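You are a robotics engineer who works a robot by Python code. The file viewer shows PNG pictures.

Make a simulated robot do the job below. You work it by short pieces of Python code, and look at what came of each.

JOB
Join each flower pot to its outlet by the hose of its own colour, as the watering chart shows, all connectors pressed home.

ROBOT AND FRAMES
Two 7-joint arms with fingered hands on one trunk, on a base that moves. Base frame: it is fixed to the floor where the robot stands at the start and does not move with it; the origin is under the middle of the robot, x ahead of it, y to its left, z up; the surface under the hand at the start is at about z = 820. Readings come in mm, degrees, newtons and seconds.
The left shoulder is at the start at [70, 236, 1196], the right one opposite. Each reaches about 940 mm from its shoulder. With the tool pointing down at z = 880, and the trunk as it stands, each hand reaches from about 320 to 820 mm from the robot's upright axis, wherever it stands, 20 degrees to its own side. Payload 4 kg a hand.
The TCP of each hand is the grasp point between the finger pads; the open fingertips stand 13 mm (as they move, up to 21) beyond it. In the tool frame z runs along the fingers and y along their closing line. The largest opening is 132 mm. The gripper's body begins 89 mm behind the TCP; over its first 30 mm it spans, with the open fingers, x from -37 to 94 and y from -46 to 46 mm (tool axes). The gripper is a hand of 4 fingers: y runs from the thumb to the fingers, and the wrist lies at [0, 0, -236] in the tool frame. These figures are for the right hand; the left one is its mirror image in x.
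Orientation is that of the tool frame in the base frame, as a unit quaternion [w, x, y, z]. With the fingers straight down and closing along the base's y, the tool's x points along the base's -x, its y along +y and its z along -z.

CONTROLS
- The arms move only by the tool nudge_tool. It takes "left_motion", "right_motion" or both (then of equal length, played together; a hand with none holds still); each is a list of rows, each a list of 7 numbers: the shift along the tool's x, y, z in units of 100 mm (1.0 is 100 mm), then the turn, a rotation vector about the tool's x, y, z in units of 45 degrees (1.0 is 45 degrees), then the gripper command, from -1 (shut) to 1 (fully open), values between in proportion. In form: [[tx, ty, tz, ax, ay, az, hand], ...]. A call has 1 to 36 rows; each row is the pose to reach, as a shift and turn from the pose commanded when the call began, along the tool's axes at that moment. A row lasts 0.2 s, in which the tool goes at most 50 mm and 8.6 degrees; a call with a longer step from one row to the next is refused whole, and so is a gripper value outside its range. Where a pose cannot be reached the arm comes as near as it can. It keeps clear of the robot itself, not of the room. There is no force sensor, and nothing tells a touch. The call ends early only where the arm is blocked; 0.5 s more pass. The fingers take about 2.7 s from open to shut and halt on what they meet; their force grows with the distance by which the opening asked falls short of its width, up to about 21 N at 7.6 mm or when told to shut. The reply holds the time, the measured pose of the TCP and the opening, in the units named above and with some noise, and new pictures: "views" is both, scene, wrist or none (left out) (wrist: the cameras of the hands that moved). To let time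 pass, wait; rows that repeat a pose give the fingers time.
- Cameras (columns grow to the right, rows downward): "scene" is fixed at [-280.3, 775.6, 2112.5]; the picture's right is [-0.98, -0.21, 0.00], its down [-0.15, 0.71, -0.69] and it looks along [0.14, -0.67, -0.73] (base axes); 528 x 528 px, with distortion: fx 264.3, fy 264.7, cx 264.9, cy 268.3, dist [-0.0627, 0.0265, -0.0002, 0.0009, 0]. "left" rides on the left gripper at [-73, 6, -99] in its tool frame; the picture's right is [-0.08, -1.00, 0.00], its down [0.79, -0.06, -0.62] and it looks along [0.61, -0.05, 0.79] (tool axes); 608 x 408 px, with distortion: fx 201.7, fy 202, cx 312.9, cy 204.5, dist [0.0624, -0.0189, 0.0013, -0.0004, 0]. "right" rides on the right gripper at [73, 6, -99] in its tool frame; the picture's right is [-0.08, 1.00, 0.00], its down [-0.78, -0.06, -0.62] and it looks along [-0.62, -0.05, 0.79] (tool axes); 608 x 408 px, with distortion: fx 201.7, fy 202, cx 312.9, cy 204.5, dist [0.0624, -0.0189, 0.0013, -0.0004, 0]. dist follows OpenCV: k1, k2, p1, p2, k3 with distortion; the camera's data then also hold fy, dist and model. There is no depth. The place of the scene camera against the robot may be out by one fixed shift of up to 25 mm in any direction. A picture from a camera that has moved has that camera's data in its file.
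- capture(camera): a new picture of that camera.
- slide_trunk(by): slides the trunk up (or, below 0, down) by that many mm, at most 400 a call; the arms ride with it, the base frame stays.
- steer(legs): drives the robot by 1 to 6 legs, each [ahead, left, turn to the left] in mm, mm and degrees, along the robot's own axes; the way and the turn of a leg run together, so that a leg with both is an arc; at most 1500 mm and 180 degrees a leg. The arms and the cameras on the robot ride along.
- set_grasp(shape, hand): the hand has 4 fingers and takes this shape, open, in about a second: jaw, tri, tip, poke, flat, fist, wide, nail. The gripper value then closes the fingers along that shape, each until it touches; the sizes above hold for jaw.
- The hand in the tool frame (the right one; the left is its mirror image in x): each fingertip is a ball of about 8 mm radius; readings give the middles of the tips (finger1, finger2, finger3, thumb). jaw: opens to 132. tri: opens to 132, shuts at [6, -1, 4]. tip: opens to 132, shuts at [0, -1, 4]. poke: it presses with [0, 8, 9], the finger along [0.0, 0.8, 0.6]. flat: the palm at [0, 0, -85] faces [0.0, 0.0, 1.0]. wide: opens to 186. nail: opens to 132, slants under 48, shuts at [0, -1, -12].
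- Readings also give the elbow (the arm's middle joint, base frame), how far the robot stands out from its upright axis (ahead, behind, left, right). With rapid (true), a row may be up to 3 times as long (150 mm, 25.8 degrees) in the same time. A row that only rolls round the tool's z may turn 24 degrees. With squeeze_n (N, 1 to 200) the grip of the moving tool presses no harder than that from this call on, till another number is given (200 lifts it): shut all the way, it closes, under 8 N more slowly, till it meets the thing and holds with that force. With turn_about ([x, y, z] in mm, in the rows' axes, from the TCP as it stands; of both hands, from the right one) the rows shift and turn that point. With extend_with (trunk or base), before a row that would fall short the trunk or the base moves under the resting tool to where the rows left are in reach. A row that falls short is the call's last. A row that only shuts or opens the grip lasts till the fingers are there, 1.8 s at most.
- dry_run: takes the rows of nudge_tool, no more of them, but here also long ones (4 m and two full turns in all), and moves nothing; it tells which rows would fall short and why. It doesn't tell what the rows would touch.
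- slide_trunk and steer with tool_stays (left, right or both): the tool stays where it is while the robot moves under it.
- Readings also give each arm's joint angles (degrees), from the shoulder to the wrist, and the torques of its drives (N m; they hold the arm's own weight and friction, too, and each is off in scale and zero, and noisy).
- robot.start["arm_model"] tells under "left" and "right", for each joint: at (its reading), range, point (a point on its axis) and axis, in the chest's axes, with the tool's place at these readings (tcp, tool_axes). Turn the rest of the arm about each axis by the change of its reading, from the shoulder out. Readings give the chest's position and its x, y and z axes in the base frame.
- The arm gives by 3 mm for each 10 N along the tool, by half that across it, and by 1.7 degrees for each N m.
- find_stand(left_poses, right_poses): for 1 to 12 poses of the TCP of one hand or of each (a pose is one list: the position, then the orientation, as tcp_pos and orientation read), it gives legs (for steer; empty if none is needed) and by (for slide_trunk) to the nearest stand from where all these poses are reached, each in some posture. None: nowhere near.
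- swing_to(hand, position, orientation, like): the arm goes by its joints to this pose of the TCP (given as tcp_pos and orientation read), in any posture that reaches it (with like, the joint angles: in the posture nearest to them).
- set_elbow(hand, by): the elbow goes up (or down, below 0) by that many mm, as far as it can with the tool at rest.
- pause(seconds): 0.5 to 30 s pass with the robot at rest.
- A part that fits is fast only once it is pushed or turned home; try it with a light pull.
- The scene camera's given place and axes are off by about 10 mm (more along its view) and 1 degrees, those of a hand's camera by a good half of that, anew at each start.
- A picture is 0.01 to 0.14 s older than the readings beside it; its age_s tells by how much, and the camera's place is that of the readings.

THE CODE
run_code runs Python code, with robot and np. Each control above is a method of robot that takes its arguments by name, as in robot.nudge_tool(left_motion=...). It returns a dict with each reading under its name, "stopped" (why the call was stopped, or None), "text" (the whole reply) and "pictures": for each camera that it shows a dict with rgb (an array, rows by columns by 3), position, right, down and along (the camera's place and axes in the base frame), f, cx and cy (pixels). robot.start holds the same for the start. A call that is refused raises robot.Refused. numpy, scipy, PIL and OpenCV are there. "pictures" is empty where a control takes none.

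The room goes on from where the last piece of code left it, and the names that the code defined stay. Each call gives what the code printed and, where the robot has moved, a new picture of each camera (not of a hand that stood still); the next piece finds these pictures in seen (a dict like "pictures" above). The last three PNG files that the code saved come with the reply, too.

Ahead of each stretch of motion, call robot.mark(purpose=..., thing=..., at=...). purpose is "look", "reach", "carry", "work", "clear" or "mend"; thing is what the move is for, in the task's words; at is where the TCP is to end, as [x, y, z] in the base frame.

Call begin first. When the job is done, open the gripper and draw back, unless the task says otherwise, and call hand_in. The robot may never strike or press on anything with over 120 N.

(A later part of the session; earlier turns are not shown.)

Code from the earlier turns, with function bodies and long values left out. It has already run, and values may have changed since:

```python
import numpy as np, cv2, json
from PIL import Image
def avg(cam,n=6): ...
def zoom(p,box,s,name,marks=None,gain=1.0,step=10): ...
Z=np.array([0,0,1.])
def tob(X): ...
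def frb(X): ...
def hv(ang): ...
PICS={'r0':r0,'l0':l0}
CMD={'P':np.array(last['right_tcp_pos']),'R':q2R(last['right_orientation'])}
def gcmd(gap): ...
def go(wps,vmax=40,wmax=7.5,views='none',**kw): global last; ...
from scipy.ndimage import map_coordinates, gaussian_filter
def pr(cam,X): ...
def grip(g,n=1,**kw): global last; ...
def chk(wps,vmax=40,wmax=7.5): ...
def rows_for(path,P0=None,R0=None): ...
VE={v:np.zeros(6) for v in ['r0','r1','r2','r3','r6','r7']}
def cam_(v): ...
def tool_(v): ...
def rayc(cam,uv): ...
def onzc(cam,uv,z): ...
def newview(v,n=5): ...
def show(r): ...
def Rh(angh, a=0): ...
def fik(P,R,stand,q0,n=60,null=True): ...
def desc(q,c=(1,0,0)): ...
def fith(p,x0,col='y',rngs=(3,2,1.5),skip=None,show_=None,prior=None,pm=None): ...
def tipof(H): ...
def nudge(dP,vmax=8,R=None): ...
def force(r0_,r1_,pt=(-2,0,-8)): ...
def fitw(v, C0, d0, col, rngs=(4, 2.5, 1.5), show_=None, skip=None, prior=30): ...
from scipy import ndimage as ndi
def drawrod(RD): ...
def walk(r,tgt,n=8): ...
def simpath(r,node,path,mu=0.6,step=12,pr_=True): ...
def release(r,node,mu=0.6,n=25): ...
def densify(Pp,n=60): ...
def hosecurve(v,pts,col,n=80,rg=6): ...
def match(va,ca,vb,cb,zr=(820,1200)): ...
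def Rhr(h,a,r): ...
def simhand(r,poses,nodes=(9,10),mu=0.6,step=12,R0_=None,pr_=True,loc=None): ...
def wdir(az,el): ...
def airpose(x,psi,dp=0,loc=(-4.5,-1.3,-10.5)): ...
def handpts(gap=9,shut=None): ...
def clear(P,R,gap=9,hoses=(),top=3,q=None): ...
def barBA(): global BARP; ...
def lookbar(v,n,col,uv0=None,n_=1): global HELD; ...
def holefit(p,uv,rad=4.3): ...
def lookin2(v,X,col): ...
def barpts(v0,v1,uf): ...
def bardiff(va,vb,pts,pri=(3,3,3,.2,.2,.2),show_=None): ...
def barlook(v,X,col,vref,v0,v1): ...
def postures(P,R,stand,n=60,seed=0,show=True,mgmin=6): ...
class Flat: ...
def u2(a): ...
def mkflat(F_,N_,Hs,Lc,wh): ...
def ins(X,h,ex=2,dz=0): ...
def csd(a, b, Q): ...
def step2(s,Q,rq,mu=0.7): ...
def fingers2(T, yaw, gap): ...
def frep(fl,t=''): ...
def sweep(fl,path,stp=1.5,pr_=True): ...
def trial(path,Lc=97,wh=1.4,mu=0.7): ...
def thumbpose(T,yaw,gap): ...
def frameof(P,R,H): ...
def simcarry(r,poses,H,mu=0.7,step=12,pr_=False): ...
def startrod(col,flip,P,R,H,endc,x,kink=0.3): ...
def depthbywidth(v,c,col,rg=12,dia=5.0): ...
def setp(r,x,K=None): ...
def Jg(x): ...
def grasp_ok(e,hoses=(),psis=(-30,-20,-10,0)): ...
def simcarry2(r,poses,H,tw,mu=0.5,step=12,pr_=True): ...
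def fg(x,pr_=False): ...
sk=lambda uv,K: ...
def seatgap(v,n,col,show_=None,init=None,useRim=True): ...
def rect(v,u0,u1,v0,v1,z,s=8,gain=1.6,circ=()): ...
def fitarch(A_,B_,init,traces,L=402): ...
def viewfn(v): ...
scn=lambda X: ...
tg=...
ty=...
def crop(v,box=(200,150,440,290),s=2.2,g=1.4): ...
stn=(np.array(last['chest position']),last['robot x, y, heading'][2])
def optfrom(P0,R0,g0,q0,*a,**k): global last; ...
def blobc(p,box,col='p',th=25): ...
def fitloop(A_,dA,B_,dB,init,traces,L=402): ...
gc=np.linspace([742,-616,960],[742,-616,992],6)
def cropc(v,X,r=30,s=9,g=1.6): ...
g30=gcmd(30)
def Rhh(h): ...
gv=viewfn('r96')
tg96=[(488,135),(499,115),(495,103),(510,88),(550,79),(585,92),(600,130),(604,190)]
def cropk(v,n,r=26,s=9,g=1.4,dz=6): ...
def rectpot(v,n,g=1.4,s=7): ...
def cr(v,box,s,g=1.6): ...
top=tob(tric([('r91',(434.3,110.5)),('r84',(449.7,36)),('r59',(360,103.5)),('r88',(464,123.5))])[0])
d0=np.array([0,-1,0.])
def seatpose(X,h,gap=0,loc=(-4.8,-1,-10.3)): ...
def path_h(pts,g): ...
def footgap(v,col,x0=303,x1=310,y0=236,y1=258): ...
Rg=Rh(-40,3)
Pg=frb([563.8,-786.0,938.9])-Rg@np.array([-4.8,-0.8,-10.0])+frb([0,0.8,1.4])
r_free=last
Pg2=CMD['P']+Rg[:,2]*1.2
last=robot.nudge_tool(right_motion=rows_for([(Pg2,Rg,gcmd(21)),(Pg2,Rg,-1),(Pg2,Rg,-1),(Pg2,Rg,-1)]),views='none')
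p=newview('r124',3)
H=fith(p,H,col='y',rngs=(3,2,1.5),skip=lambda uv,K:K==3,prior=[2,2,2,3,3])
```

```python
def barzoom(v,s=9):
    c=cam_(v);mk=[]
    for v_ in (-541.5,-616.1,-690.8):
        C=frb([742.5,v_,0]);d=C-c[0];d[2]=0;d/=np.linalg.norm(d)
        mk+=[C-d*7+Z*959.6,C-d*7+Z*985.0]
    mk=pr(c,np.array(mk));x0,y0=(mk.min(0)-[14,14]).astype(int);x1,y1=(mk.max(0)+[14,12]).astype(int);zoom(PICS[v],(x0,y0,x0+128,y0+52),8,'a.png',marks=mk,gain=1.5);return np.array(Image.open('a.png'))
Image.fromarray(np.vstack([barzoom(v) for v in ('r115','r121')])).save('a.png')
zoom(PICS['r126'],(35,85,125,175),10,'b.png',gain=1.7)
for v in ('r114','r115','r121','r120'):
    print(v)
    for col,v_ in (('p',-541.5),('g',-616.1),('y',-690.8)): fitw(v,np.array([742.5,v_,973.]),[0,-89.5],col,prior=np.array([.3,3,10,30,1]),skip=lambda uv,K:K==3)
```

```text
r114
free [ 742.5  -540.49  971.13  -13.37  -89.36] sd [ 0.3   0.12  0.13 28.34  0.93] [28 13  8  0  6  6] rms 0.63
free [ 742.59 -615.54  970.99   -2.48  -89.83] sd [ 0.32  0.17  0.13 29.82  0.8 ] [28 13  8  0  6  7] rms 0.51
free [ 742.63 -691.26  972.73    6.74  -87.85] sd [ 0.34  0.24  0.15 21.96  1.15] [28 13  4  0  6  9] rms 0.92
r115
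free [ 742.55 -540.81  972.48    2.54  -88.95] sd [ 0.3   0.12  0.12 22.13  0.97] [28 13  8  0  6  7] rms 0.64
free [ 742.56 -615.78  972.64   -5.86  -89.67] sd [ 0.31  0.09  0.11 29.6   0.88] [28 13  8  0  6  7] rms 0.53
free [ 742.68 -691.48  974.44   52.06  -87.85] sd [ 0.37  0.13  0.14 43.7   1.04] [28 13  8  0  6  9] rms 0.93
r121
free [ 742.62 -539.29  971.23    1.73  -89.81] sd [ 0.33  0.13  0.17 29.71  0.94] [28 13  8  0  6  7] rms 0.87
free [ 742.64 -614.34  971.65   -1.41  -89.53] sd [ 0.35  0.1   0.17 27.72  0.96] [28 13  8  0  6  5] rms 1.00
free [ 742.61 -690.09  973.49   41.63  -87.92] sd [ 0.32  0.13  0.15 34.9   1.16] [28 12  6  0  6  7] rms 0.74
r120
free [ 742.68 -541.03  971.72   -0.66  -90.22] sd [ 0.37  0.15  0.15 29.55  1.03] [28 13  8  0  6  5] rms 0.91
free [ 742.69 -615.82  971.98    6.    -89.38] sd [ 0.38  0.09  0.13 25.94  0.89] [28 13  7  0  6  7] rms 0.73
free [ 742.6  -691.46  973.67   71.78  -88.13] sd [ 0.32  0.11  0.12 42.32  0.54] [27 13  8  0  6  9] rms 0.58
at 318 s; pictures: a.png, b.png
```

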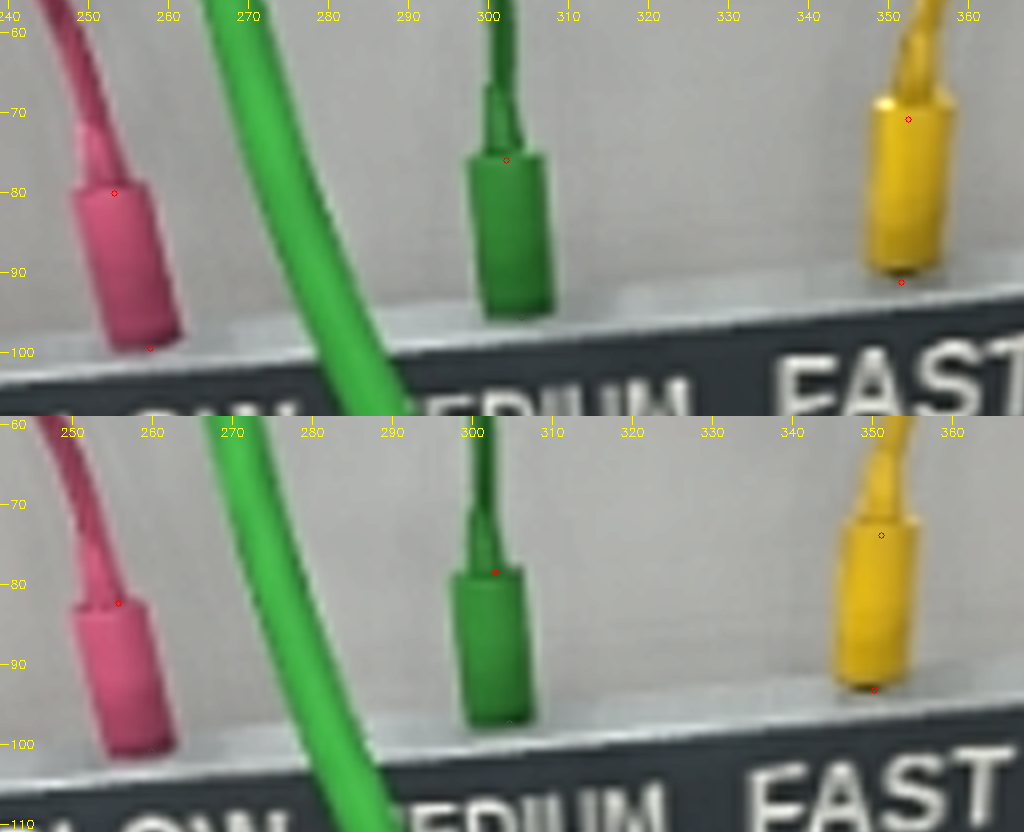

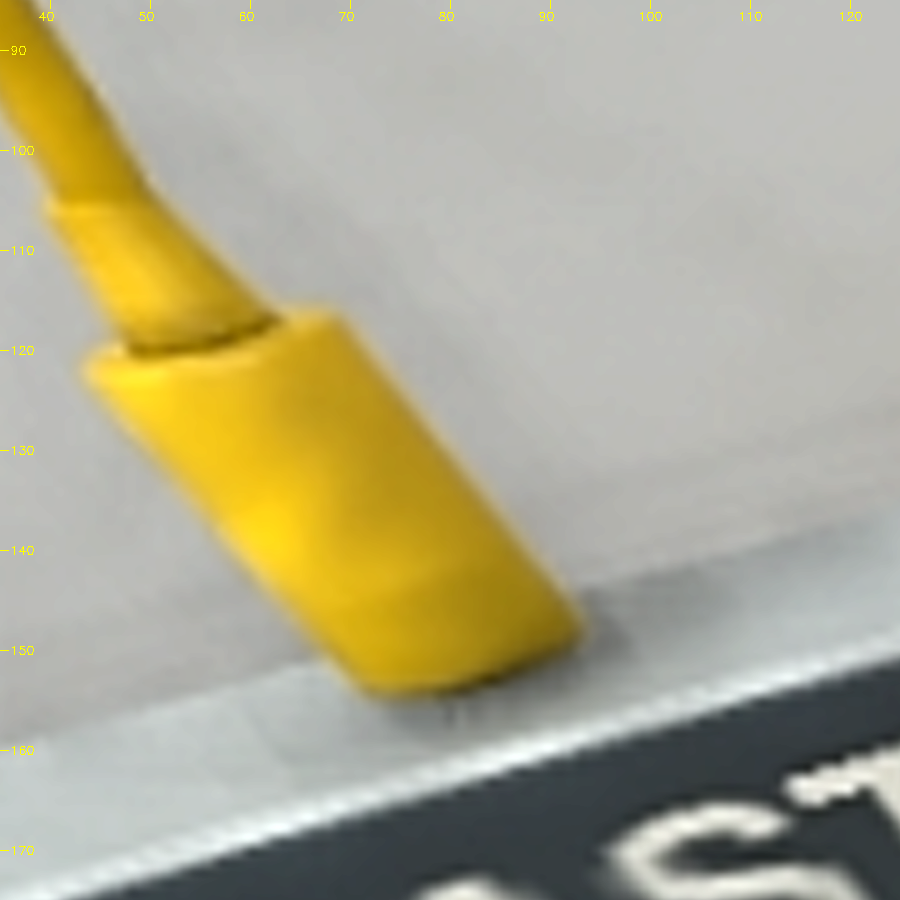

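```python
hp0=handpts
def fistpts(gap=9,shut=None):
    S=[[x,y,z,20] for z in (-18,-45,-75,-105,-125,-145) for x in (-20,20) for y in (-26,0,26)]
    return np.array(S+[[-42,0,-140,18],[60,6,-105,18],[76,6,-105,18],[0,0,-170,33],[0,0,-195,33],[0,0,-236,40]],float)
yel=fitloop([564,-786,959],[0,0,1],[742.5,-691.4,996],[0,0,-1],[(570,-762,1005),(590,-742,1050),(595,-710,1102),(637,-663,1105),(685,-675,1075),(722,-690,1040)],
   [(scn,ty,3),(viewfn('r91'),[(388,120),(397,98),(410,68),(432,35),(462,3)],0.5),(viewfn('r89'),[(412,140),(430,110),(460,70),(495,35),(530,5)],0.5),(viewfn('r108'),[(410,120),(430,88),(470,57),(520,28),(570,3)],0.5),
    (viewfn('r115'),[(500,105),(504,83),(496,55),(486,25),(482,3),(357,50),(359,20)],0.5),(viewfn('r122'),[(298,145),(287,118),(255,85),(220,42),(190,5),(88,85),(70,55),(45,25),(18,2)],0.5)])
garch=fitloop([508.3,-627,959],[0,0,1],[742.5,-616,994],[0,0,-1],[(525,-620,1000),(565,-605,1040),(590,-575,1090),(640,-555,1082),(690,-588,1054),(725,-612,1030)],
   [(scn,tg,3),(viewfn('r91'),[(316,130),(316,105),(308,82),(290,60),(268,32),(252,5)],0.5),(gv,tg96,0.5),(viewfn('r112'),[(372,120),(385,90),(420,58),(470,30),(530,3)],0.3),(viewfn('r115'),[(300,145),(290,115),(275,85),(263,45),(256,5)],0.5),(viewfn('r114'),[(556,140),(563,115),(552,90),(535,55),(523,10)],0.5)])
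print(yel[::20].round(),garch[::20].round())
G_=np.vstack([np.linspace([508.3,-627,925],[508.3,-627,958],6),garch,gc]);Y_=np.vstack([np.linspace([564,-786,925],[564,-786,958],6),yel[:178]])
handpts=fistpts
for v_ in (-692,-700):
    print(v_);q=np.array([-40,38,10,84,35,25,140.])
    for u in (470,520,570,620,660,690):
        P=frb([u,v_,984]);R=Rh(0,0);q,e,mg,J=fik(P,R,stn,q,null=False);print(u,q.round(),round(e,1),clear(P,R,9,[G_,Y_],4,q))
handpts=hp0
```

```text
cost 47.73740967538751
cost 37.49812569471564
[[ 564. -786.  959.]
 [ 579. -781.  993.]
 [ 597. -767. 1025.]
 [ 600. -747. 1059.]
 [ 597. -724. 1091.]
 [ 610. -693. 1106.]
 [ 640. -669. 1100.]
 [ 674. -668. 1079.]
 [ 704. -687. 1060.]
 [ 730. -696. 1033.]] [[ 508. -627.  959.]
 [ 524. -615.  994.]
 [ 552. -605. 1023.]
 [ 573. -597. 1057.]
 [ 585. -577. 1093.]
 [ 609. -555. 1100.]
 [ 641. -551. 1083.]
 [ 670. -571. 1063.]
 [ 700. -595. 1049.]
 [ 728. -611. 1028.]]
-692
470 [-50.  42.  17.  79.  31.  36. 154.] 0.0 [('hose0', 46, [-20, -26, -18]), ('gpot', 47, [-20, -26, -18]), ('gsock', 50, [-20, -26, -18]), ('gplant', 72, [-20, -26, -18])]
520 [-42.  45.  14.  75.  28.  33. 153.] 0.0 [('hose0', 17, [-20, -26, -18]), ('gsock', 30, [-20, -26, -18]), ('gplant', 32, [-20, -26, -18]), ('gpot', 40, [-20, -26, -18])]
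570 [-33.  47.  10.  71.  25.  31. 152.] 0.0 [('gplant', 8, [-20, -26, -18]), ('hose0', 18, [-20, -26, -75]), ('gsock', 30, [-20, -26, -45]), ('gpot', 40, [-20, -26, -18])]
620 [-23.  49.   6.  65.  21.  31. 151.] 0.0 [('gplant', 8, [-20, -26, -75]), ('hose0', 17, [-20, -26, -105]), ('gpot', 29, [-42, 0, -140]), ('yplant', 29, [-20, 26, -18])]
660 [-13.  49.   1.  58.  18.  31. 149.] 0.0 [('gplant', 9, [-20, -26, -105]), ('hose0', 17, [-20, -26, -145]), ('gpot', 20, [-42, 0, -140]), ('yplant', 29, [-20, 26, -45])]
690 [ -5.  49.  -2.  53.  15.  32. 148.] 0.0 [('gplant', 8, [-20, -26, -145]), ('gpot', 20, [-42, 0, -140]), ('hose1', 21, [76, 6, -105]), ('yplant', 29, [-20, 26, -75])]
-700
470 [-49.  43.  17.  77.  31.  37. 155.] 0.0 [('gpot', 49, [-20, -26, -18]), ('hose0', 50, [-20, -26, -18]), ('gsock', 53, [-20, -26, -18]), ('gplant', 76, [-20, -26, -18])]
520 [-42.  45.  14.  74.  28.  34. 154.] 0.0 [('hose0', 25, [-20, -26, -18]), ('gsock', 35, [-20, -26, -18]), ('gplant', 35, [-20, -26, -18]), ('gpot', 40, [-20, -26, -18])]
570 [-33.  47.  10.  69.  24.  33. 153.] 0.0 [('gplant', 14, [-20, -26, -18]), ('hose0', 26, [-20, -26, -75]), ('gsock', 35, [-20, -26, -45]), ('hose1', 38, [-20, 26, -18])]
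620 [-22.  49.   6.  63.  21.  32. 151.] 0.0 [('gplant', 13, [-20, -26, -75]), ('yplant', 23, [-20, 26, -18]), ('hose1', 24, [20, 26, -18]), ('hose0', 25, [-20, -26, -105])]
660 [-12.  49.   1.  57.  17.  33. 150.] 0.0 [('gplant', 14, [-20, -26, -105]), ('yplant', 22, [-20, 26, -45]), ('gpot', 23, [-42, 0, -140]), ('hose0', 25, [-20, -26, -145])]
690 [ -4.  49.  -2.  51.  14.  34. 148.] 0.0 [('gplant', 13, [-20, -26, -145]), ('hose1', 15, [76, 6, -105]), ('yplant', 22, [-20, 26, -75]), ('gpot', 22, [-42, 0, -140])]
at 318 s; pictures: none, as the robot has not moved
```

```python
P0=CMD['P']-Z*1.5;R0=CMD['R']
wo=[(P0-R0[:,2]*22+Z*1,R0,g30),(P0-R0[:,2]*50+Z*6,R0,g30)]+path_h([(500,-738,966,-28,2),(474,-712,980,-12,1),(468,-698,985,0)],g30)
for P,R,g in wo: print(tob(P).round(),clear(P,R,30,[G_,yel[12:178]],3))
Pt,Rt=seatpose(frb([742.6,-691.3,959.4]),0,1.8)
r=chk(wo+[(frb([690,-698,985]),Rt,g30),(Pt,Rt,g30),(Pt-Z*15,Rt,g30)],40)
robot.mark(purpose='clear',thing='yellow connector in the yellow pot',at=[float(x) for x in wo[-1][0]])
go([(P0,R0,gcmd(14))],vmax=8);grip(gcmd(26))
go(wo,vmax=26)
p=newview('r127',5);zoom(p,(0,0,608,408),1.8,'a.png',gain=1.3,step=40)
Image.fromarray(np.hstack([cropk('r127','y',r=24,s=10),cropk('r127','g',r=24,s=10)])).save('b.png')
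```

```text
[ 555. -779.  944.] [('gpot', 15, [-20, -24, -105]), ('rwall', 21, [23, 103, -12]), ('ysock', 21, [0, -24, -13])]
[ 534. -761.  951.] [('gpot', 21, [-20, -24, -105]), ('gplant', 28, [0, -58, -45]), ('hose0', 31, [0, -43, -85])]
[ 500. -738.  966.] [('hose0', 28, [0, -58, -45]), ('gsock', 41, [0, -58, -45]), ('rwall', 48, [23, 103, -12])]
[ 474. -712.  980.] [('hose0', 46, [0, -46, -20]), ('rwall', 62, [23, 103, -12]), ('gsock', 62, [0, -46, -20])]
[ 468. -698.  985.] [('hose0', 56, [0, -46, -20]), ('rwall', 71, [23, 103, -12]), ('gsock', 72, [0, -46, -20])]
15 rows: every row is in reach
stop None t 318.8 tcp [ 571.9 -793.   942.4] gap 11.1 q [-16.3, 35.6, 10.1, 65.6, 35.3, -0.2, 140.6] tau [3.52, 15.51, 5.97, 4.03, 0.94, 0.22, -0.08] elb [ 108. -509. 1118.] chest z 1393.0
  err [-0.13  0.15  0.2 ] [ 0.12 -0.04 -0.23]
stop None t 319.9 tcp [ 572.2 -793.1  941.4] gap 26.4 q [-16.3, 35.6, 10.1, 65.5, 35.3, -0.2, 140.6] tau [4.13, 16.91, 6.7, 5.03, 1.17, 0.55, -0.14] elb [ 108. -509. 1118.] chest z 1393.0
[[22.8, 100.9, -11.2], [-0.4, 21.0, -11.0], [-22.8, 98.7, -8.1], [-0.4, -24.0, -13.2]]
stop None t 322.0 tcp [ 466.5 -698.8  983.5] gap 28.5 q [-49.6, 41.2, 19.2, 78.1, 28.7, 37.3, 153.4] tau [-4.09, 12.3, 7.75, 2.93, 1.4, 0.34, -0.14] elb [ -11. -559. 1206.] chest z 1391.9
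  err [-1.53 -0.79 -1.5 ] [ 0.25  0.03 -0.14]
at 322 s; pictures: scene, right, a.png, b.png
```

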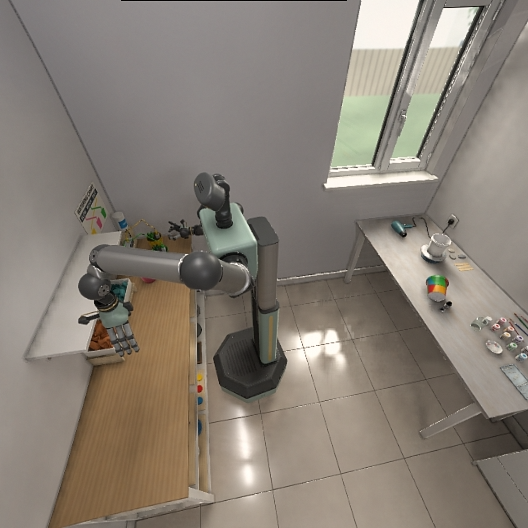

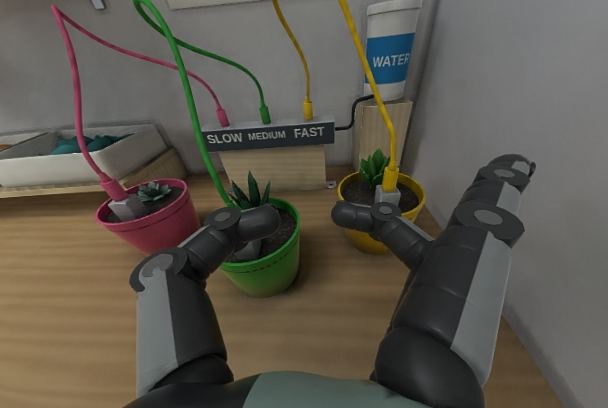

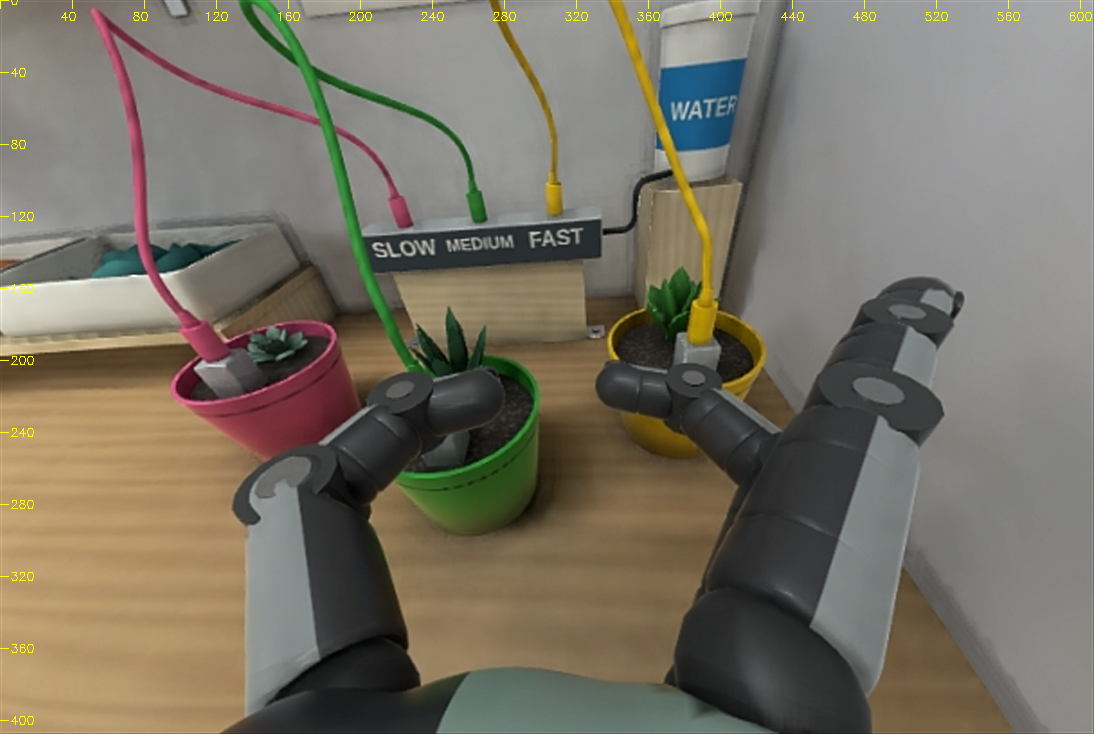

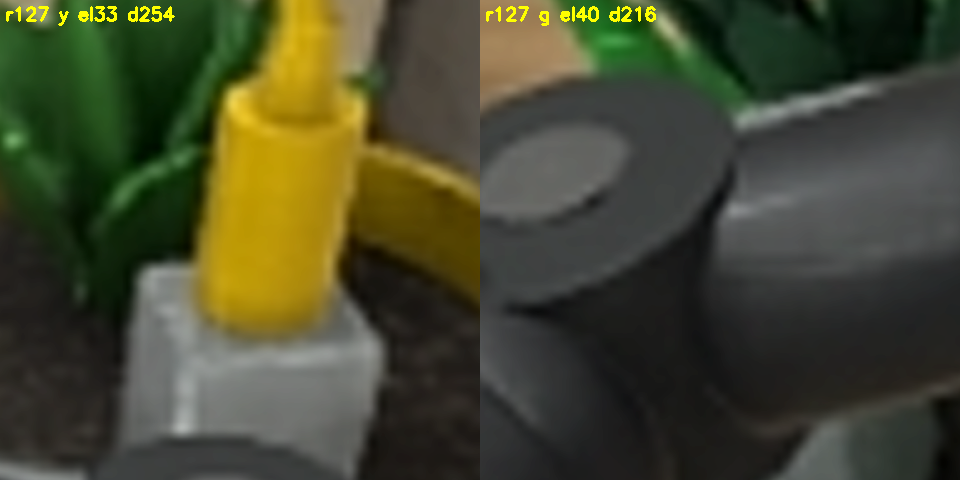

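```python
robot.mark(purpose='mend',thing='yellow connector standing proud in the FAST outlet',at=[float(x) for x in Pt])
last=robot.set_grasp(shape='fist',hand='right');CMD['g']=1.0;show(last);print(last['right_fingertips'],last['right_shape'])
p=newview('r128',2);zoom(p,(0,0,608,408),1.5,'a.png',gain=1.3,step=40)
tips=np.array(last['right_fingertips'])
if np.abs(tips[:,1]).max()<48:
    go([(frb([560,-698,986]),Rh(0),1.0),(frb([688,-696,987]),Rh(0),1.0)],vmax=28)
    print(desc(np.array(last['right_joint angles'])))
    p=newview('r129',4);zoom(p,(0,0,608,408),1.8,'b.png',gain=1.5,step=40)
    s_=avg('scene',6);zoom(s_,(105,195,205,265),10,'c.png',gain=1.4,step=10)
```

```text
stop None t 323.6 tcp [ 466.2 -698.1  983.9] gap 0.0 q [-49.7, 41.2, 19.2, 78.3, 28.7, 37.2, 153.4] tau [-3.15, 12.46, 7.65, 2.12, 1.17, 0.37, -0.02] elb [ -10. -560. 1205.] chest z 1391.9
[[23.0, -39.7, -98.6], [0.1, 2.2, 9.3], [-22.4, -39.3, -101.7], [0.5, -5.7, 2.3]] fist
stop None t 325.8 tcp [ 686.2 -695.6  987.9] gap 0.0 q [-7.7, 48.3, 1.6, 54.8, 13.0, 32.0, 146.2] tau [6.52, 19.82, 7.13, 4.37, 1.17, 0.41, -0.05] elb [ 168. -550. 1160.] chest z 1391.8
  err [-1.79  0.41  0.9 ] [ 0.06 -0.1  -0.14]
[ -8.  48.   2.  55.  13.  32. 146.] tcp [ 684. -699.  989.] z az -0 el 0 pin az 43 el -90 elbow [ 166. -555. 1159.] j5 [ 381. -663. 1011.] j6 [ 448. -698.  988.]
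at 326 s; pictures: scene, right, a.png, b.png, c.png
```

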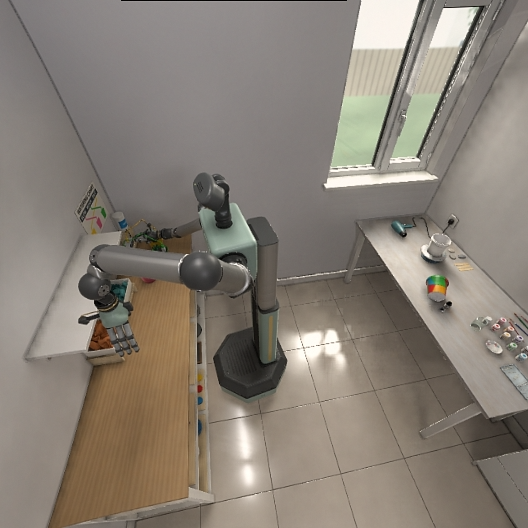

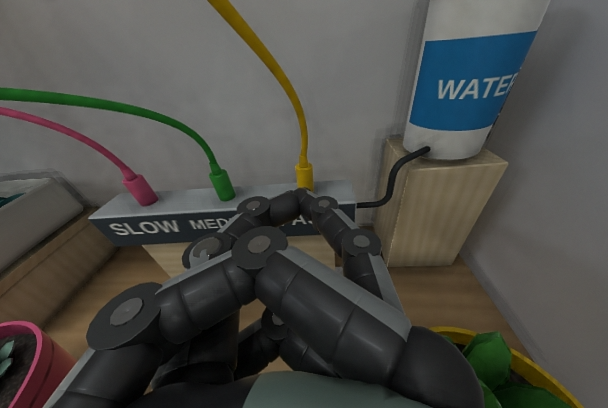

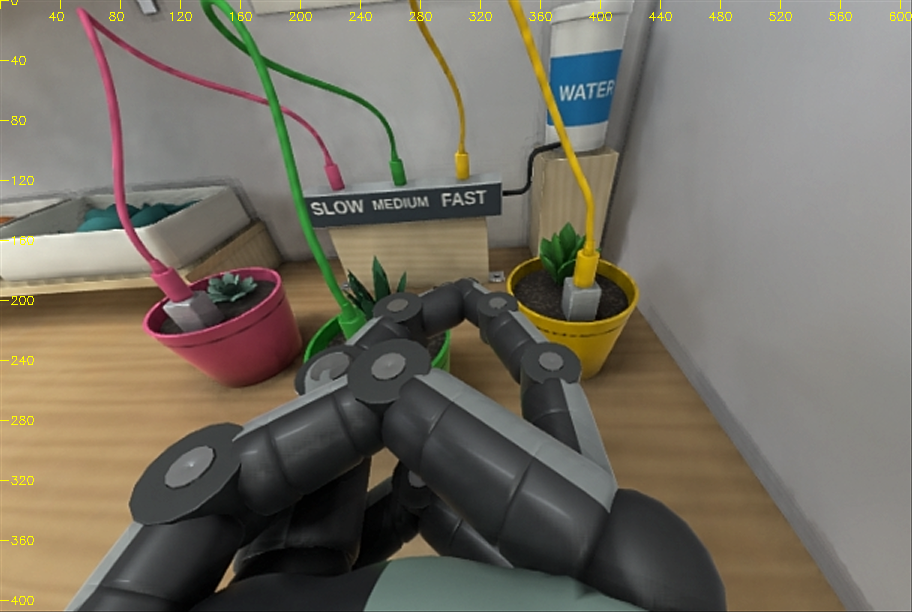

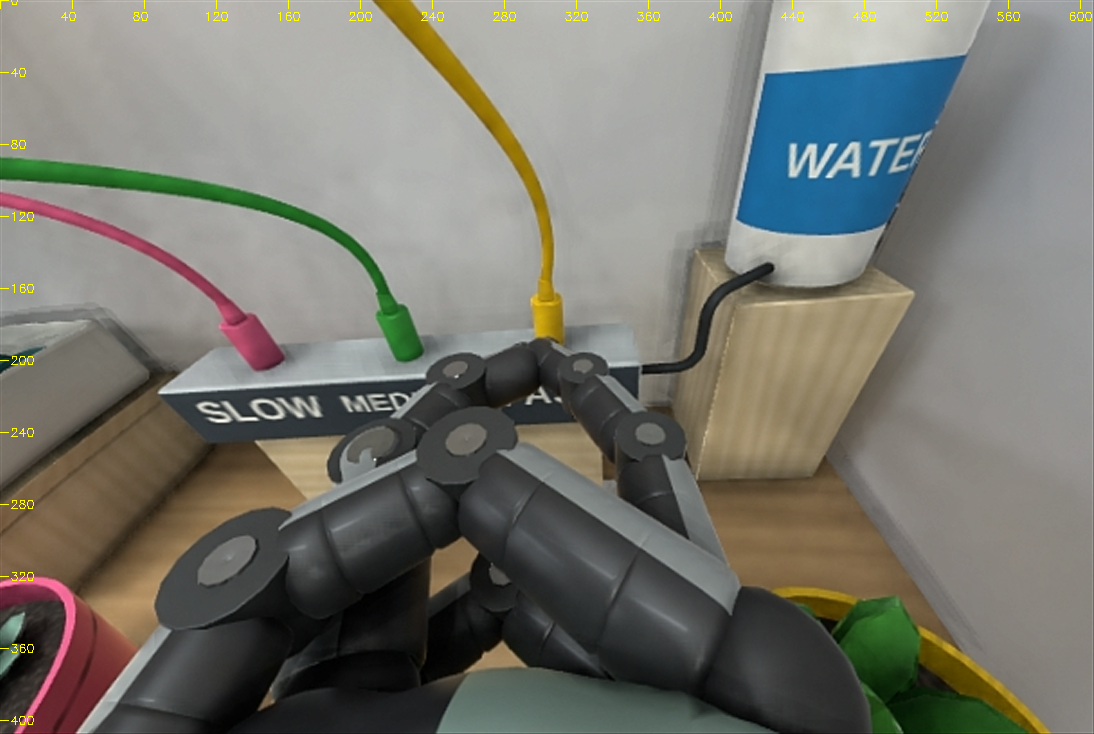

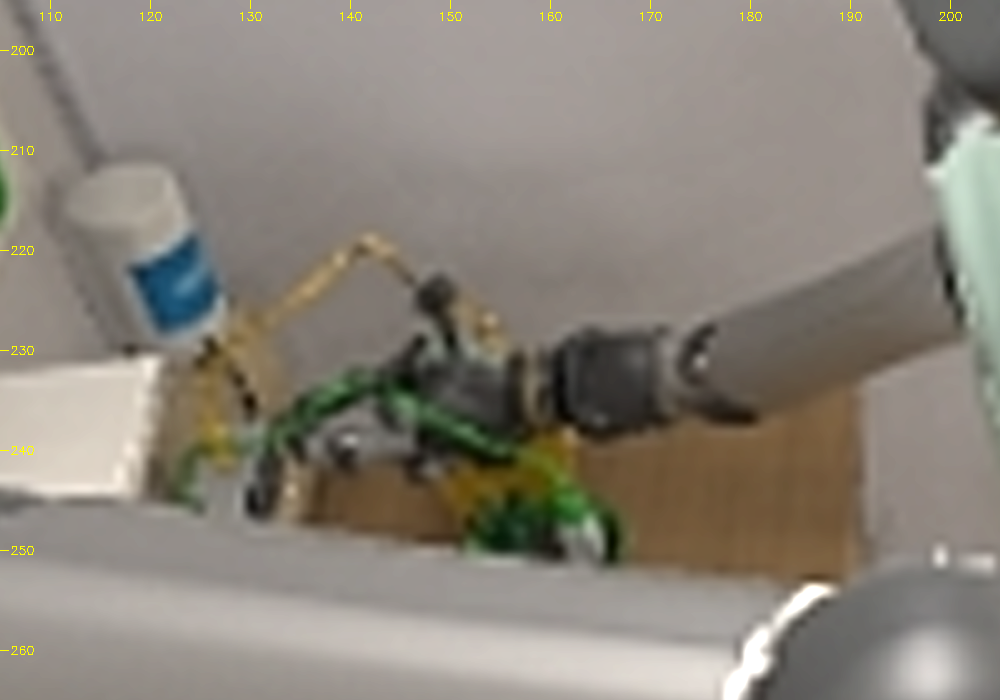

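```python
print(clear(CMD['P'],CMD['R'],132,[G_,Y_],5))
xy=fitw('r129',np.array([742.6,-691.3,974.3]),[60,-88.],'y',prior=np.array([1.5,3,3,30,2]),skip=lambda uv,K:(K==3)|(uv[:,1]>186))
xg=fitw('r129',np.array([742.6,-616.,972.4]),[0,-89.5],'g',prior=np.array([3,3,0.3,30,1]),skip=lambda uv,K:(K==3))
tube=fitloop([741.5,-733,940],d0,top,np.array([.65,-.72,.2]),[(742,-752,941),(747,-772,955),(755,-790,975)],
  [(viewfn('r103'),[(580,114),(590,113),(599,107),(606,94)],1),(viewfn('r91'),[(422,157),(426,148),(430,133),(432.5,120)],1),(viewfn('r59'),[(356,144),(358.5,130),(359.5,115)],1),
   (viewfn('r129'),[(360,205),(375,204),(387,198),(391,185),(393,171),(400,161),(414,154)],1),(viewfn('r122'),[(186,139),(198,136),(205,127),(201,114),(195,103),(196,93),(205,88)],1)],L=105)
print(tube[::20].round())
for h,a in ((0,0),(0,-4),(3,0),(-3,0)):
    R=Rh(h,a);P=frb([742.6,-691.3,972.3])-R@np.array([-6.5,-0.8,-10]);print(h,a,tob(P).round(),clear(P,R,26,[G_,Y_,tube],5),clear(P,R,9,[tube],1))
```

```text
[('yplant', 12, [-23, 62, -61]), ('gplant', 14, [-20, -24, -145]), ('hose1', 16, [23, 54, -71]), ('gpot', 24, [-42, 0, -140]), ('hose0', 34, [-20, -24, -145])]
free [ 743.89 -692.24  973.77  101.7   -88.63] sd [ 1.22  0.14  0.59 47.42  0.45] [23  0  8  0  6  9] rms 0.66
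free [ 742.32 -616.7   972.75   34.93  -91.18] sd [ 0.56  0.33  0.35 14.97  0.9 ] [28 13  8  0  6  8] rms 0.61
cost 27.657111796478873
[[ 742. -733.  940.]
 [ 742. -745.  939.]
 [ 742. -758.  940.]
 [ 742. -766.  945.]
 [ 743. -769.  955.]
 [ 745. -771.  966.]
 [ 749. -775.  975.]
 [ 754. -781.  980.]
 [ 759. -790.  982.]
 [ 764. -800.  980.]]
0 0 [ 753. -692.  979.] [('tankstand', 6, [-23, 103, -12]), ('bar', 9, [0, -49, -28]), ('hose2', 10, [-23, 95, -22]), ('hose0', 19, [0, -49, -28]), ('tank', 20, [23, 103, -12])] [('hose0', -6, [-23, 73, -8])]
0 -4 [ 752. -692.  979.] [('tankstand', 5, [-23, 103, -12]), ('bar', 7, [0, -53, -37]), ('hose2', 9, [-23, 95, -22]), ('gplant', 16, [0, 0, -236]), ('tank', 19, [-23, 103, -12])] [('hose0', -6, [-23, 73, -8])]
3 0 [ 753. -692.  979.] [('tankstand', 1, [-23, 103, -12]), ('hose2', 8, [-23, 95, -22]), ('bar', 9, [0, -49, -28]), ('tank', 15, [23, 103, -12]), ('hose0', 21, [0, -49, -28])] [('hose0', -4, [-23, 73, -8])]
-3 0 [ 753. -693.  979.] [('bar', 8, [0, -53, -37]), ('tankstand', 12, [-23, 103, -12]), ('hose2', 12, [-23, 95, -22]), ('hose0', 13, [0, 0, -236]), ('gplant', 17, [0, 0, -236])] [('hose0', -7, [-23, 73, -8])]
at 326 s; pictures: none, as the robot has not moved
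```

```python
last=robot.set_grasp(shape='nail',hand='right');CMD['g']=1.0;show(last);print(last['right_fingertips'])
Rg=Rh(-1.5,0);Pg=frb([742.9,-691.8,974.1])-Rg@np.array([-5.5,-0.8,-9.8])+frb([0.8,-0.2,-0.4])
Pa=CMD['P'].copy();Pm=Pg-Rg[:,2]*32+Z*3
wo=[(Pa+(Pm-Pa)*f,Rh(-1.5*f),gcmd(132-106*f)) for f in np.linspace(0,1,12)[1:]]+[(Pg-Rg[:,2]*20+Z*2,Rg,gcmd(25)),(Pg-Rg[:,2]*9+Z*1,Rg,gcmd(24)),(Pg,Rg,gcmd(24))]
print(min(clear(P,R,(g+1)*66+8,[G_,Y_,tube],1)[0][1] for P,R,g in wo),tob(Pg))
r=robot.dry_run(right_motion=rows_for(wo+[(Pg-Z*15,Rg,gcmd(24))]));print(r['text'][:120])
if 'every row' in r['text']:
    last=robot.nudge_tool(right_motion=rows_for(wo),views='none');CMD['P'],CMD['R'],CMD['g']=wo[-1];show(last);r_free=last;print(tob(np.array(last['right_tcp_pos'])-CMD['P']),last['right_fingertips'])
    p=newview('r130',4);H=fith(p,[-5.5,-1,-10,180,0],col='y',show_='a.png',rngs=(5,2.5,1.5),skip=lambda uv,K:K==3);zoom(p,(0,0,608,408),1.8,'b.png',gain=1.5,step=40)
```

```text
stop None t 326.7 tcp [ 686.7 -695.9  987.8] gap 131.2 q [-7.5, 48.2, 1.5, 54.8, 12.9, 32.0, 146.1] tau [6.49, 19.66, 7.43, 4.0, 1.28, 0.44, -0.07] elb [ 168. -550. 1160.] chest z 1391.1
[[23.9, 84.0, 1.1], [0.3, 51.4, 12.0], [-22.9, 82.5, 3.1], [-0.5, -70.2, 5.2]]
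8 [ 753.48 -693.06  979.2 ]
every row is in reach
right fingertips at the last pose, as now bent (base frame): [[999.0, -416.0, 987.0], [997.0, -381
stop None t 330.6 tcp [ 753.8 -694.   979.1] gap 23.1 q [13.4, 45.1, -6.5, 36.3, 6.4, 35.8, 139.5] tau [10.43, 19.83, 5.39, 4.63, 1.16, 0.61, -0.14] elb [ 250. -524. 1162.] chest z 1391.8
[ 0.32 -0.94 -0.1 ] [[23.2, 103.2, -13.6], [-0.2, 19.4, -11.2], [-22.6, 102.4, -11.9], [0.0, -22.5, -12.1]]
held [ -6.    -1.54 -11.54 180.9   -1.39] sd [0.43 0.1  0.42 0.5  0.3 ] tip [-28.21  -2.08 -11.89] n [20  8  8  0  6  9] rms 0.80
at 331 s; pictures: scene, right, a.png, b.png
```

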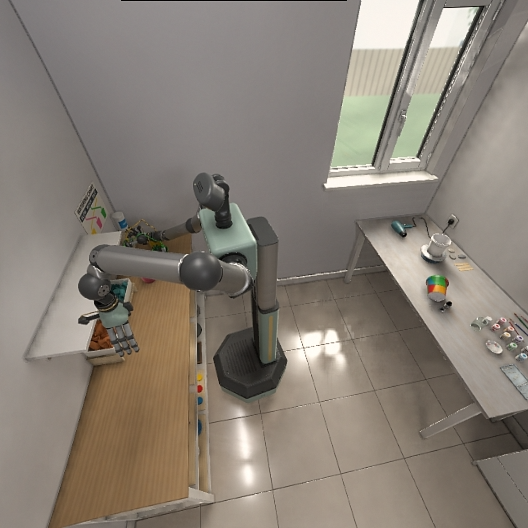

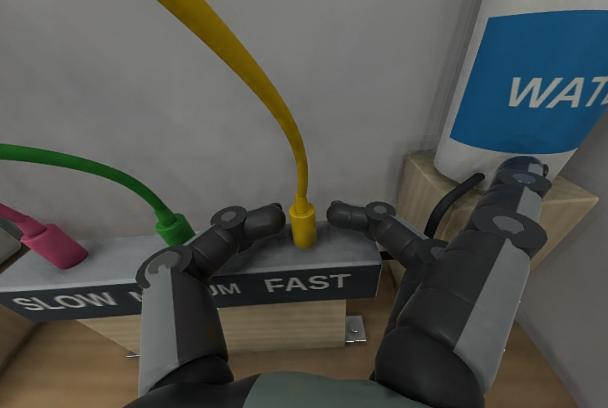

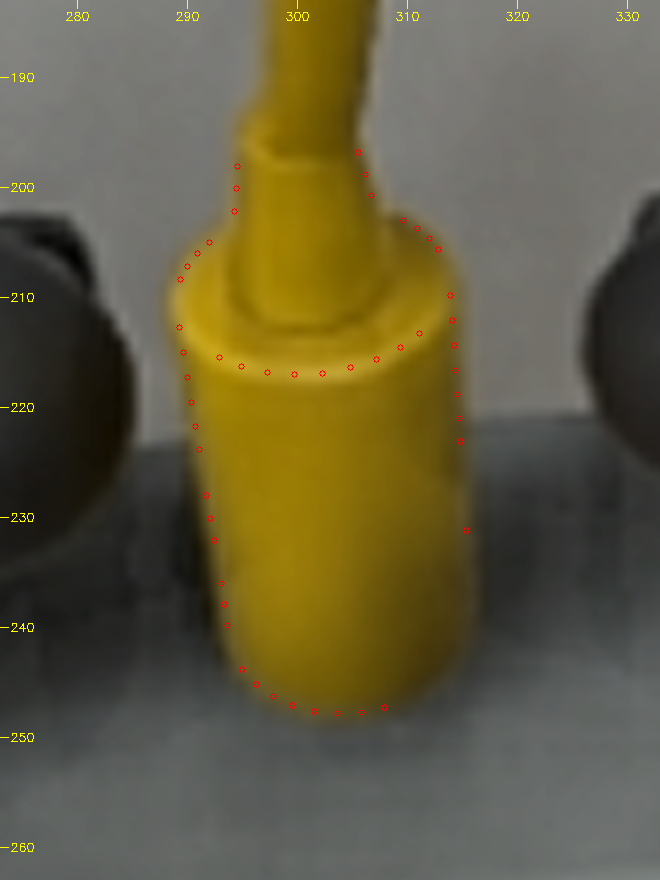

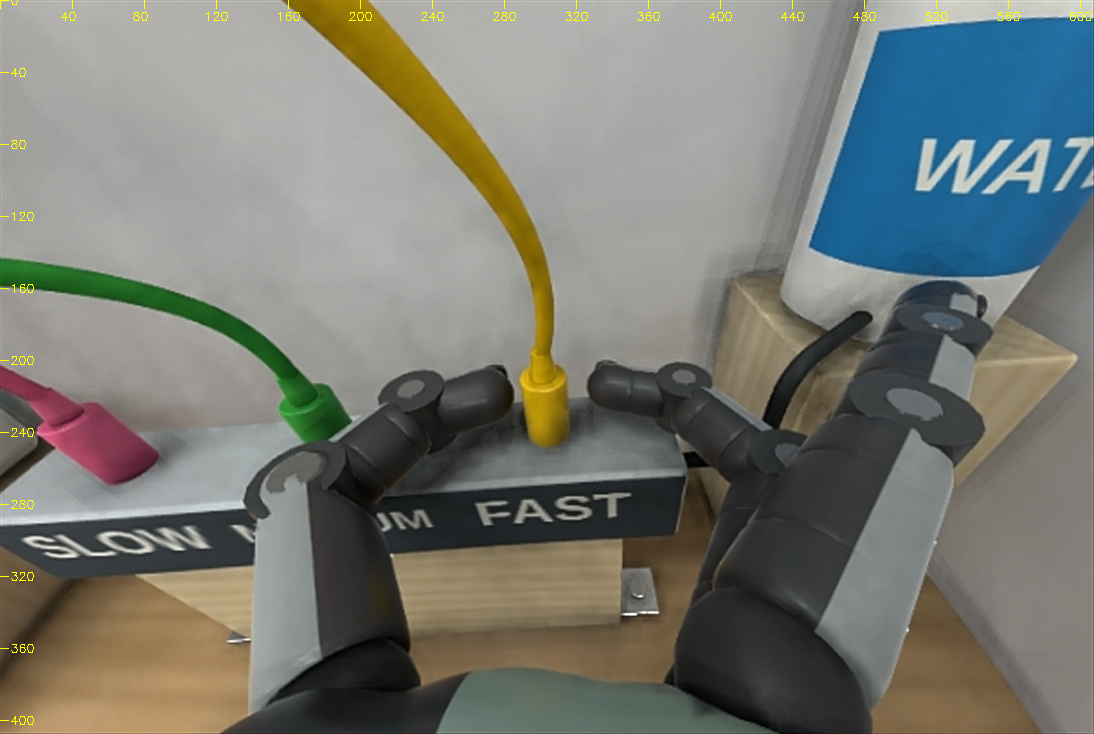

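```python
Pg2=CMD['P']-Rg[:,2]*0.8-Rg[:,1]*0.5
last=robot.nudge_tool(right_motion=rows_for([(Pg2,Rg,gcmd(20)),(Pg2,Rg,-1),(Pg2,Rg,-1),(Pg2,Rg,-1)]),views='none',squeeze_n=17);CMD['P'],CMD['g']=Pg2,-1;show(last);force(r_free,last);print(last['right_fingertips'])
p=newview('r131',4);H=fith(p,H,col='y',rngs=(3,2,1.5),skip=lambda uv,K:K==3,prior=[2,2,2,3,3],show_='a.png');HELD=H.copy()
XF=tool_('r131')[0]+tool_('r131')[1]@tipof(H);print('tip',tob(XF));XF[2]=959.4;zoom(p,(200,120,608,408),2.6,'b.png',gain=1.5,step=40)
```

```text
stop None t 332.3 tcp [ 752.8 -693.9  979.5] gap 10.0 q [12.3, 45.1, -6.0, 37.8, 6.8, 34.9, 139.7] tau [11.23, 17.52, 5.02, 4.89, 0.83, 0.79, -0.06] elb [ 245. -521. 1159.] chest z 1390.9
force on hand [-0.8 -1.4  0.6]
[[23.2, 92.8, -4.2], [-0.4, 11.6, -11.1], [-22.7, 92.3, -2.4], [-0.2, -15.0, -13.1]]
held [ -6.46  -0.9  -10.57 176.46  -1.07] sd [0.52 0.14 0.6  0.74 0.39] tip [-28.63  -1.31  -9.2 ] n [15  2  7  0  6  9] rms 1.11
tip [ 743.76 -690.91  951.82]
at 332 s; pictures: scene, right, a.png, b.png
```

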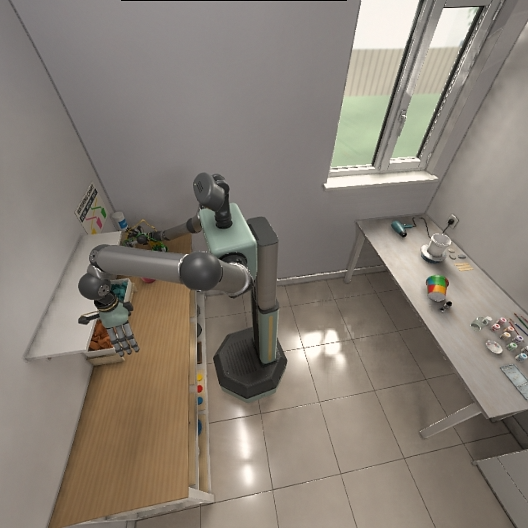

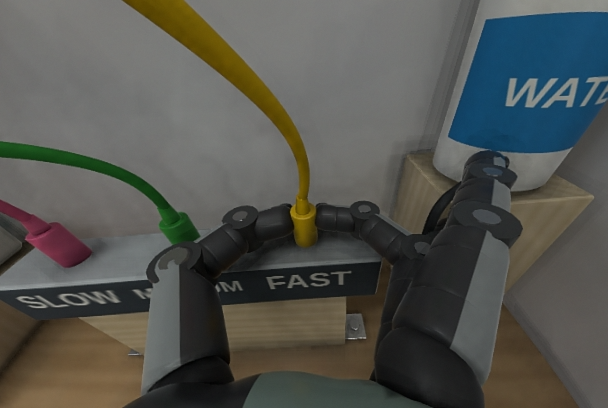

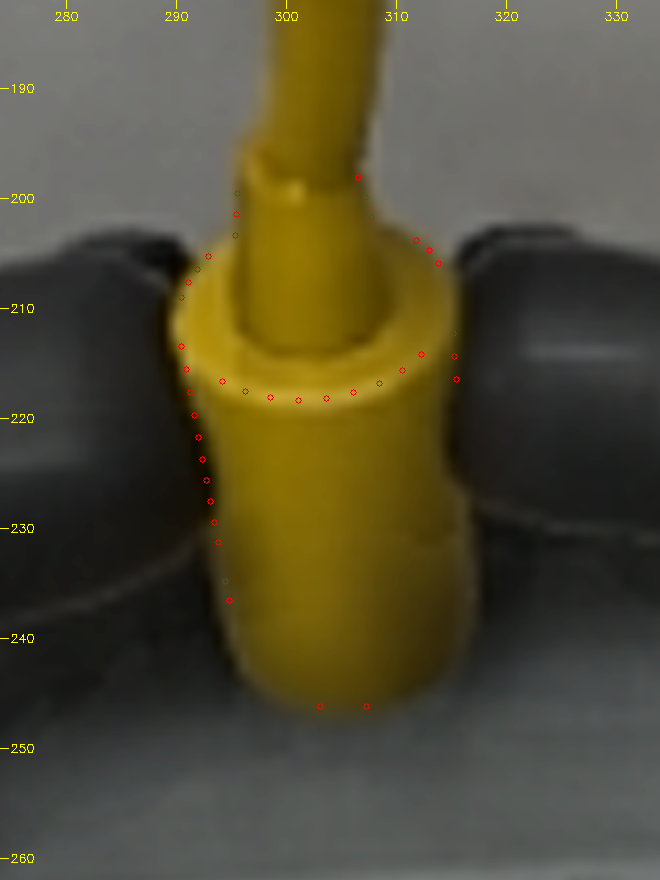

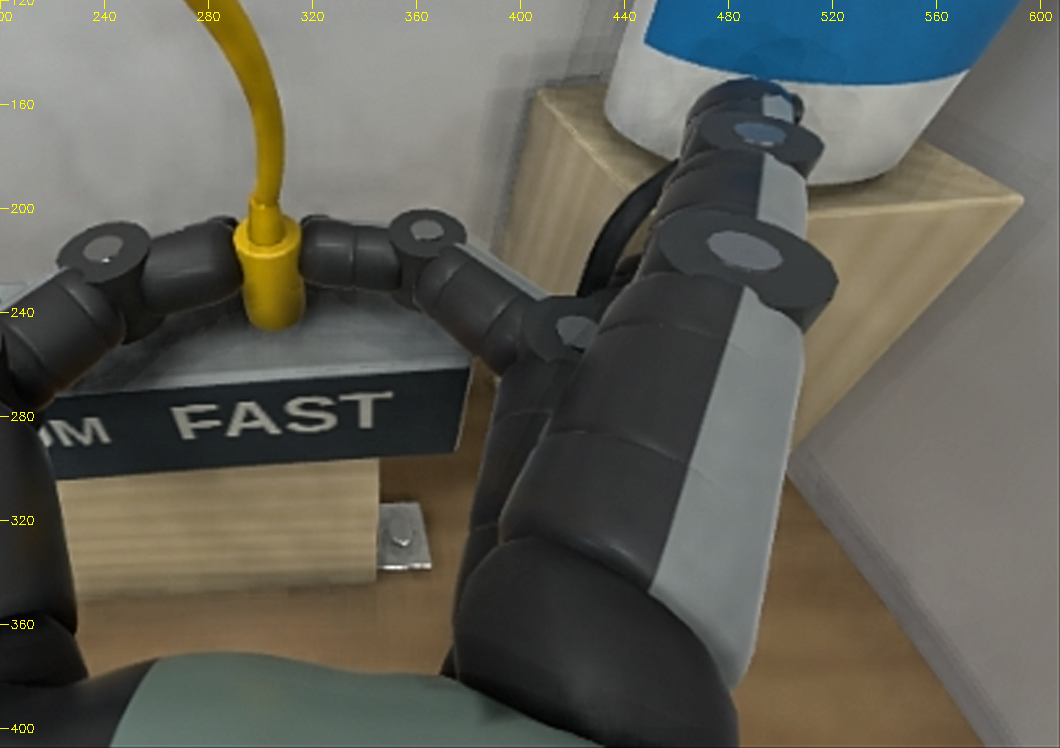

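```python
def labgap(v,vref='r131'):
    x,rms,n,sd=bardiff(vref,v,barpts(-725,-668,721.5));VE[v]=x[:6]
    im=PICS[v]['rgb'].astype(float);F=(im[...,0]+im[...,1])/2-im[...,2];ys=np.arange(236,256,.05);f=np.mean([map_coordinates(F,[ys,np.full_like(ys,xx)],order=3) for xx in range(302,309)],0)
    i=np.nonzero(f>(np.median(f[:40])+np.median(f[-40:]))/2)[0].max();foot=tob(onzc(cam_(v),(305,ys[i]),959.4))
    G=im.mean(2);y2=np.arange(206,224,.05);g=np.mean([map_coordinates(G,[y2,np.full_like(y2,xx)],order=3) for xx in range(300,305)],0);j=np.argmax(np.gradient(ndi.gaussian_filter1d(g,10))[60:]*-1)+60
    o,d_=rayc(cam_(v),(302,y2[j]));t=(735.5-tob(o)[0])/tob(d_)[0];print(v,'foot edge on bar plane u=%.2f'%foot[0],'top rim z=%.2f'%(o+d_*t)[2],'rms %.3f'%rms)
labgap('r130');labgap('r131')
nudge(-Z*14.5+hv(0)*0.8,vmax=5);force(r_free,last);e1=last['right_tcp_pos'][2]-CMD['P'][2]
p=newview('r132',4);labgap('r132');H=fith(p,HELD,col='y',rngs=(3,2,1.5),skip=lambda uv,K:K==3,prior=[2,2,2,3,3],show_='a.png');print(last['right_fingertips'])
```

```text
r130 foot edge on bar plane u=738.39 top rim z=987.19 rms 0.042
r131 foot edge on bar plane u=737.78 top rim z=984.80 rms 0.015
stop None t 333.3 tcp [ 753.7 -691.4  976.2] gap 9.6 q [16.3, 43.7, -7.1, 31.9, 6.7, 37.8, 137.6] tau [4.34, 9.72, -0.98, -0.58, -2.59, -1.97, 0.21] elb [ 263. -515. 1157.] chest z 1391.6
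  err [ 0.25  1.18 11.5 ] [-0.71 -0.59 -1.28]
t: 333.3
left_tcp_pos: [267.0, 446.0, 1362.0]
left_orientation: [0.001, -0.288, 0.958, -0.001]
left_finger_gap: 131.8
left_shape: jaw
left_fingertips: [[-23.4, 73.8, 5.3], [0.1, 73.6, 4.9], [22.9, 73.5, 4.8], [0.0, -76.7, 4.1]]
left_joint angles: [-18.7, 146.1, 35.0, 104.0, -76.2, 50.6, -132.0]
left_joint torques: [11.54, 7.24, 5.09, -3.8, 0.22, 0.15, -0.07]
left_elbow: [-29.1, 385.2, 1664.7]
right_tcp_pos: [966.3, -335.2, 976.2]
right_orientation: [-0.123, 0.691, 0.13, 0.7]
right_finger_gap: 9.6
right_shape: nail
right_fingertips: [[22.6, 77.9, 3.4], [-0.4, 11.6, -11.1], [-23.8, 90.9, -3.0], 
force on hand [-5.2 -1.  18.6]
r132 foot edge on bar plane u=737.12 top rim z=984.80 rms 0.040
held [ -5.49  -0.91 -10.74 180.61  -0.48] sd [0.59 0.13 0.57 0.58 0.32] tip [-27.7   -1.1  -10.97] n [15  6  8  0  6  9] rms 1.07
[[22.6, 77.9, 3.4], [-0.4, 11.6, -11.1], [-23.8, 90.9, -3.0], [-0.2, -15.0, -13.1]]
at 333 s; pictures: scene, right, left, a.png
```

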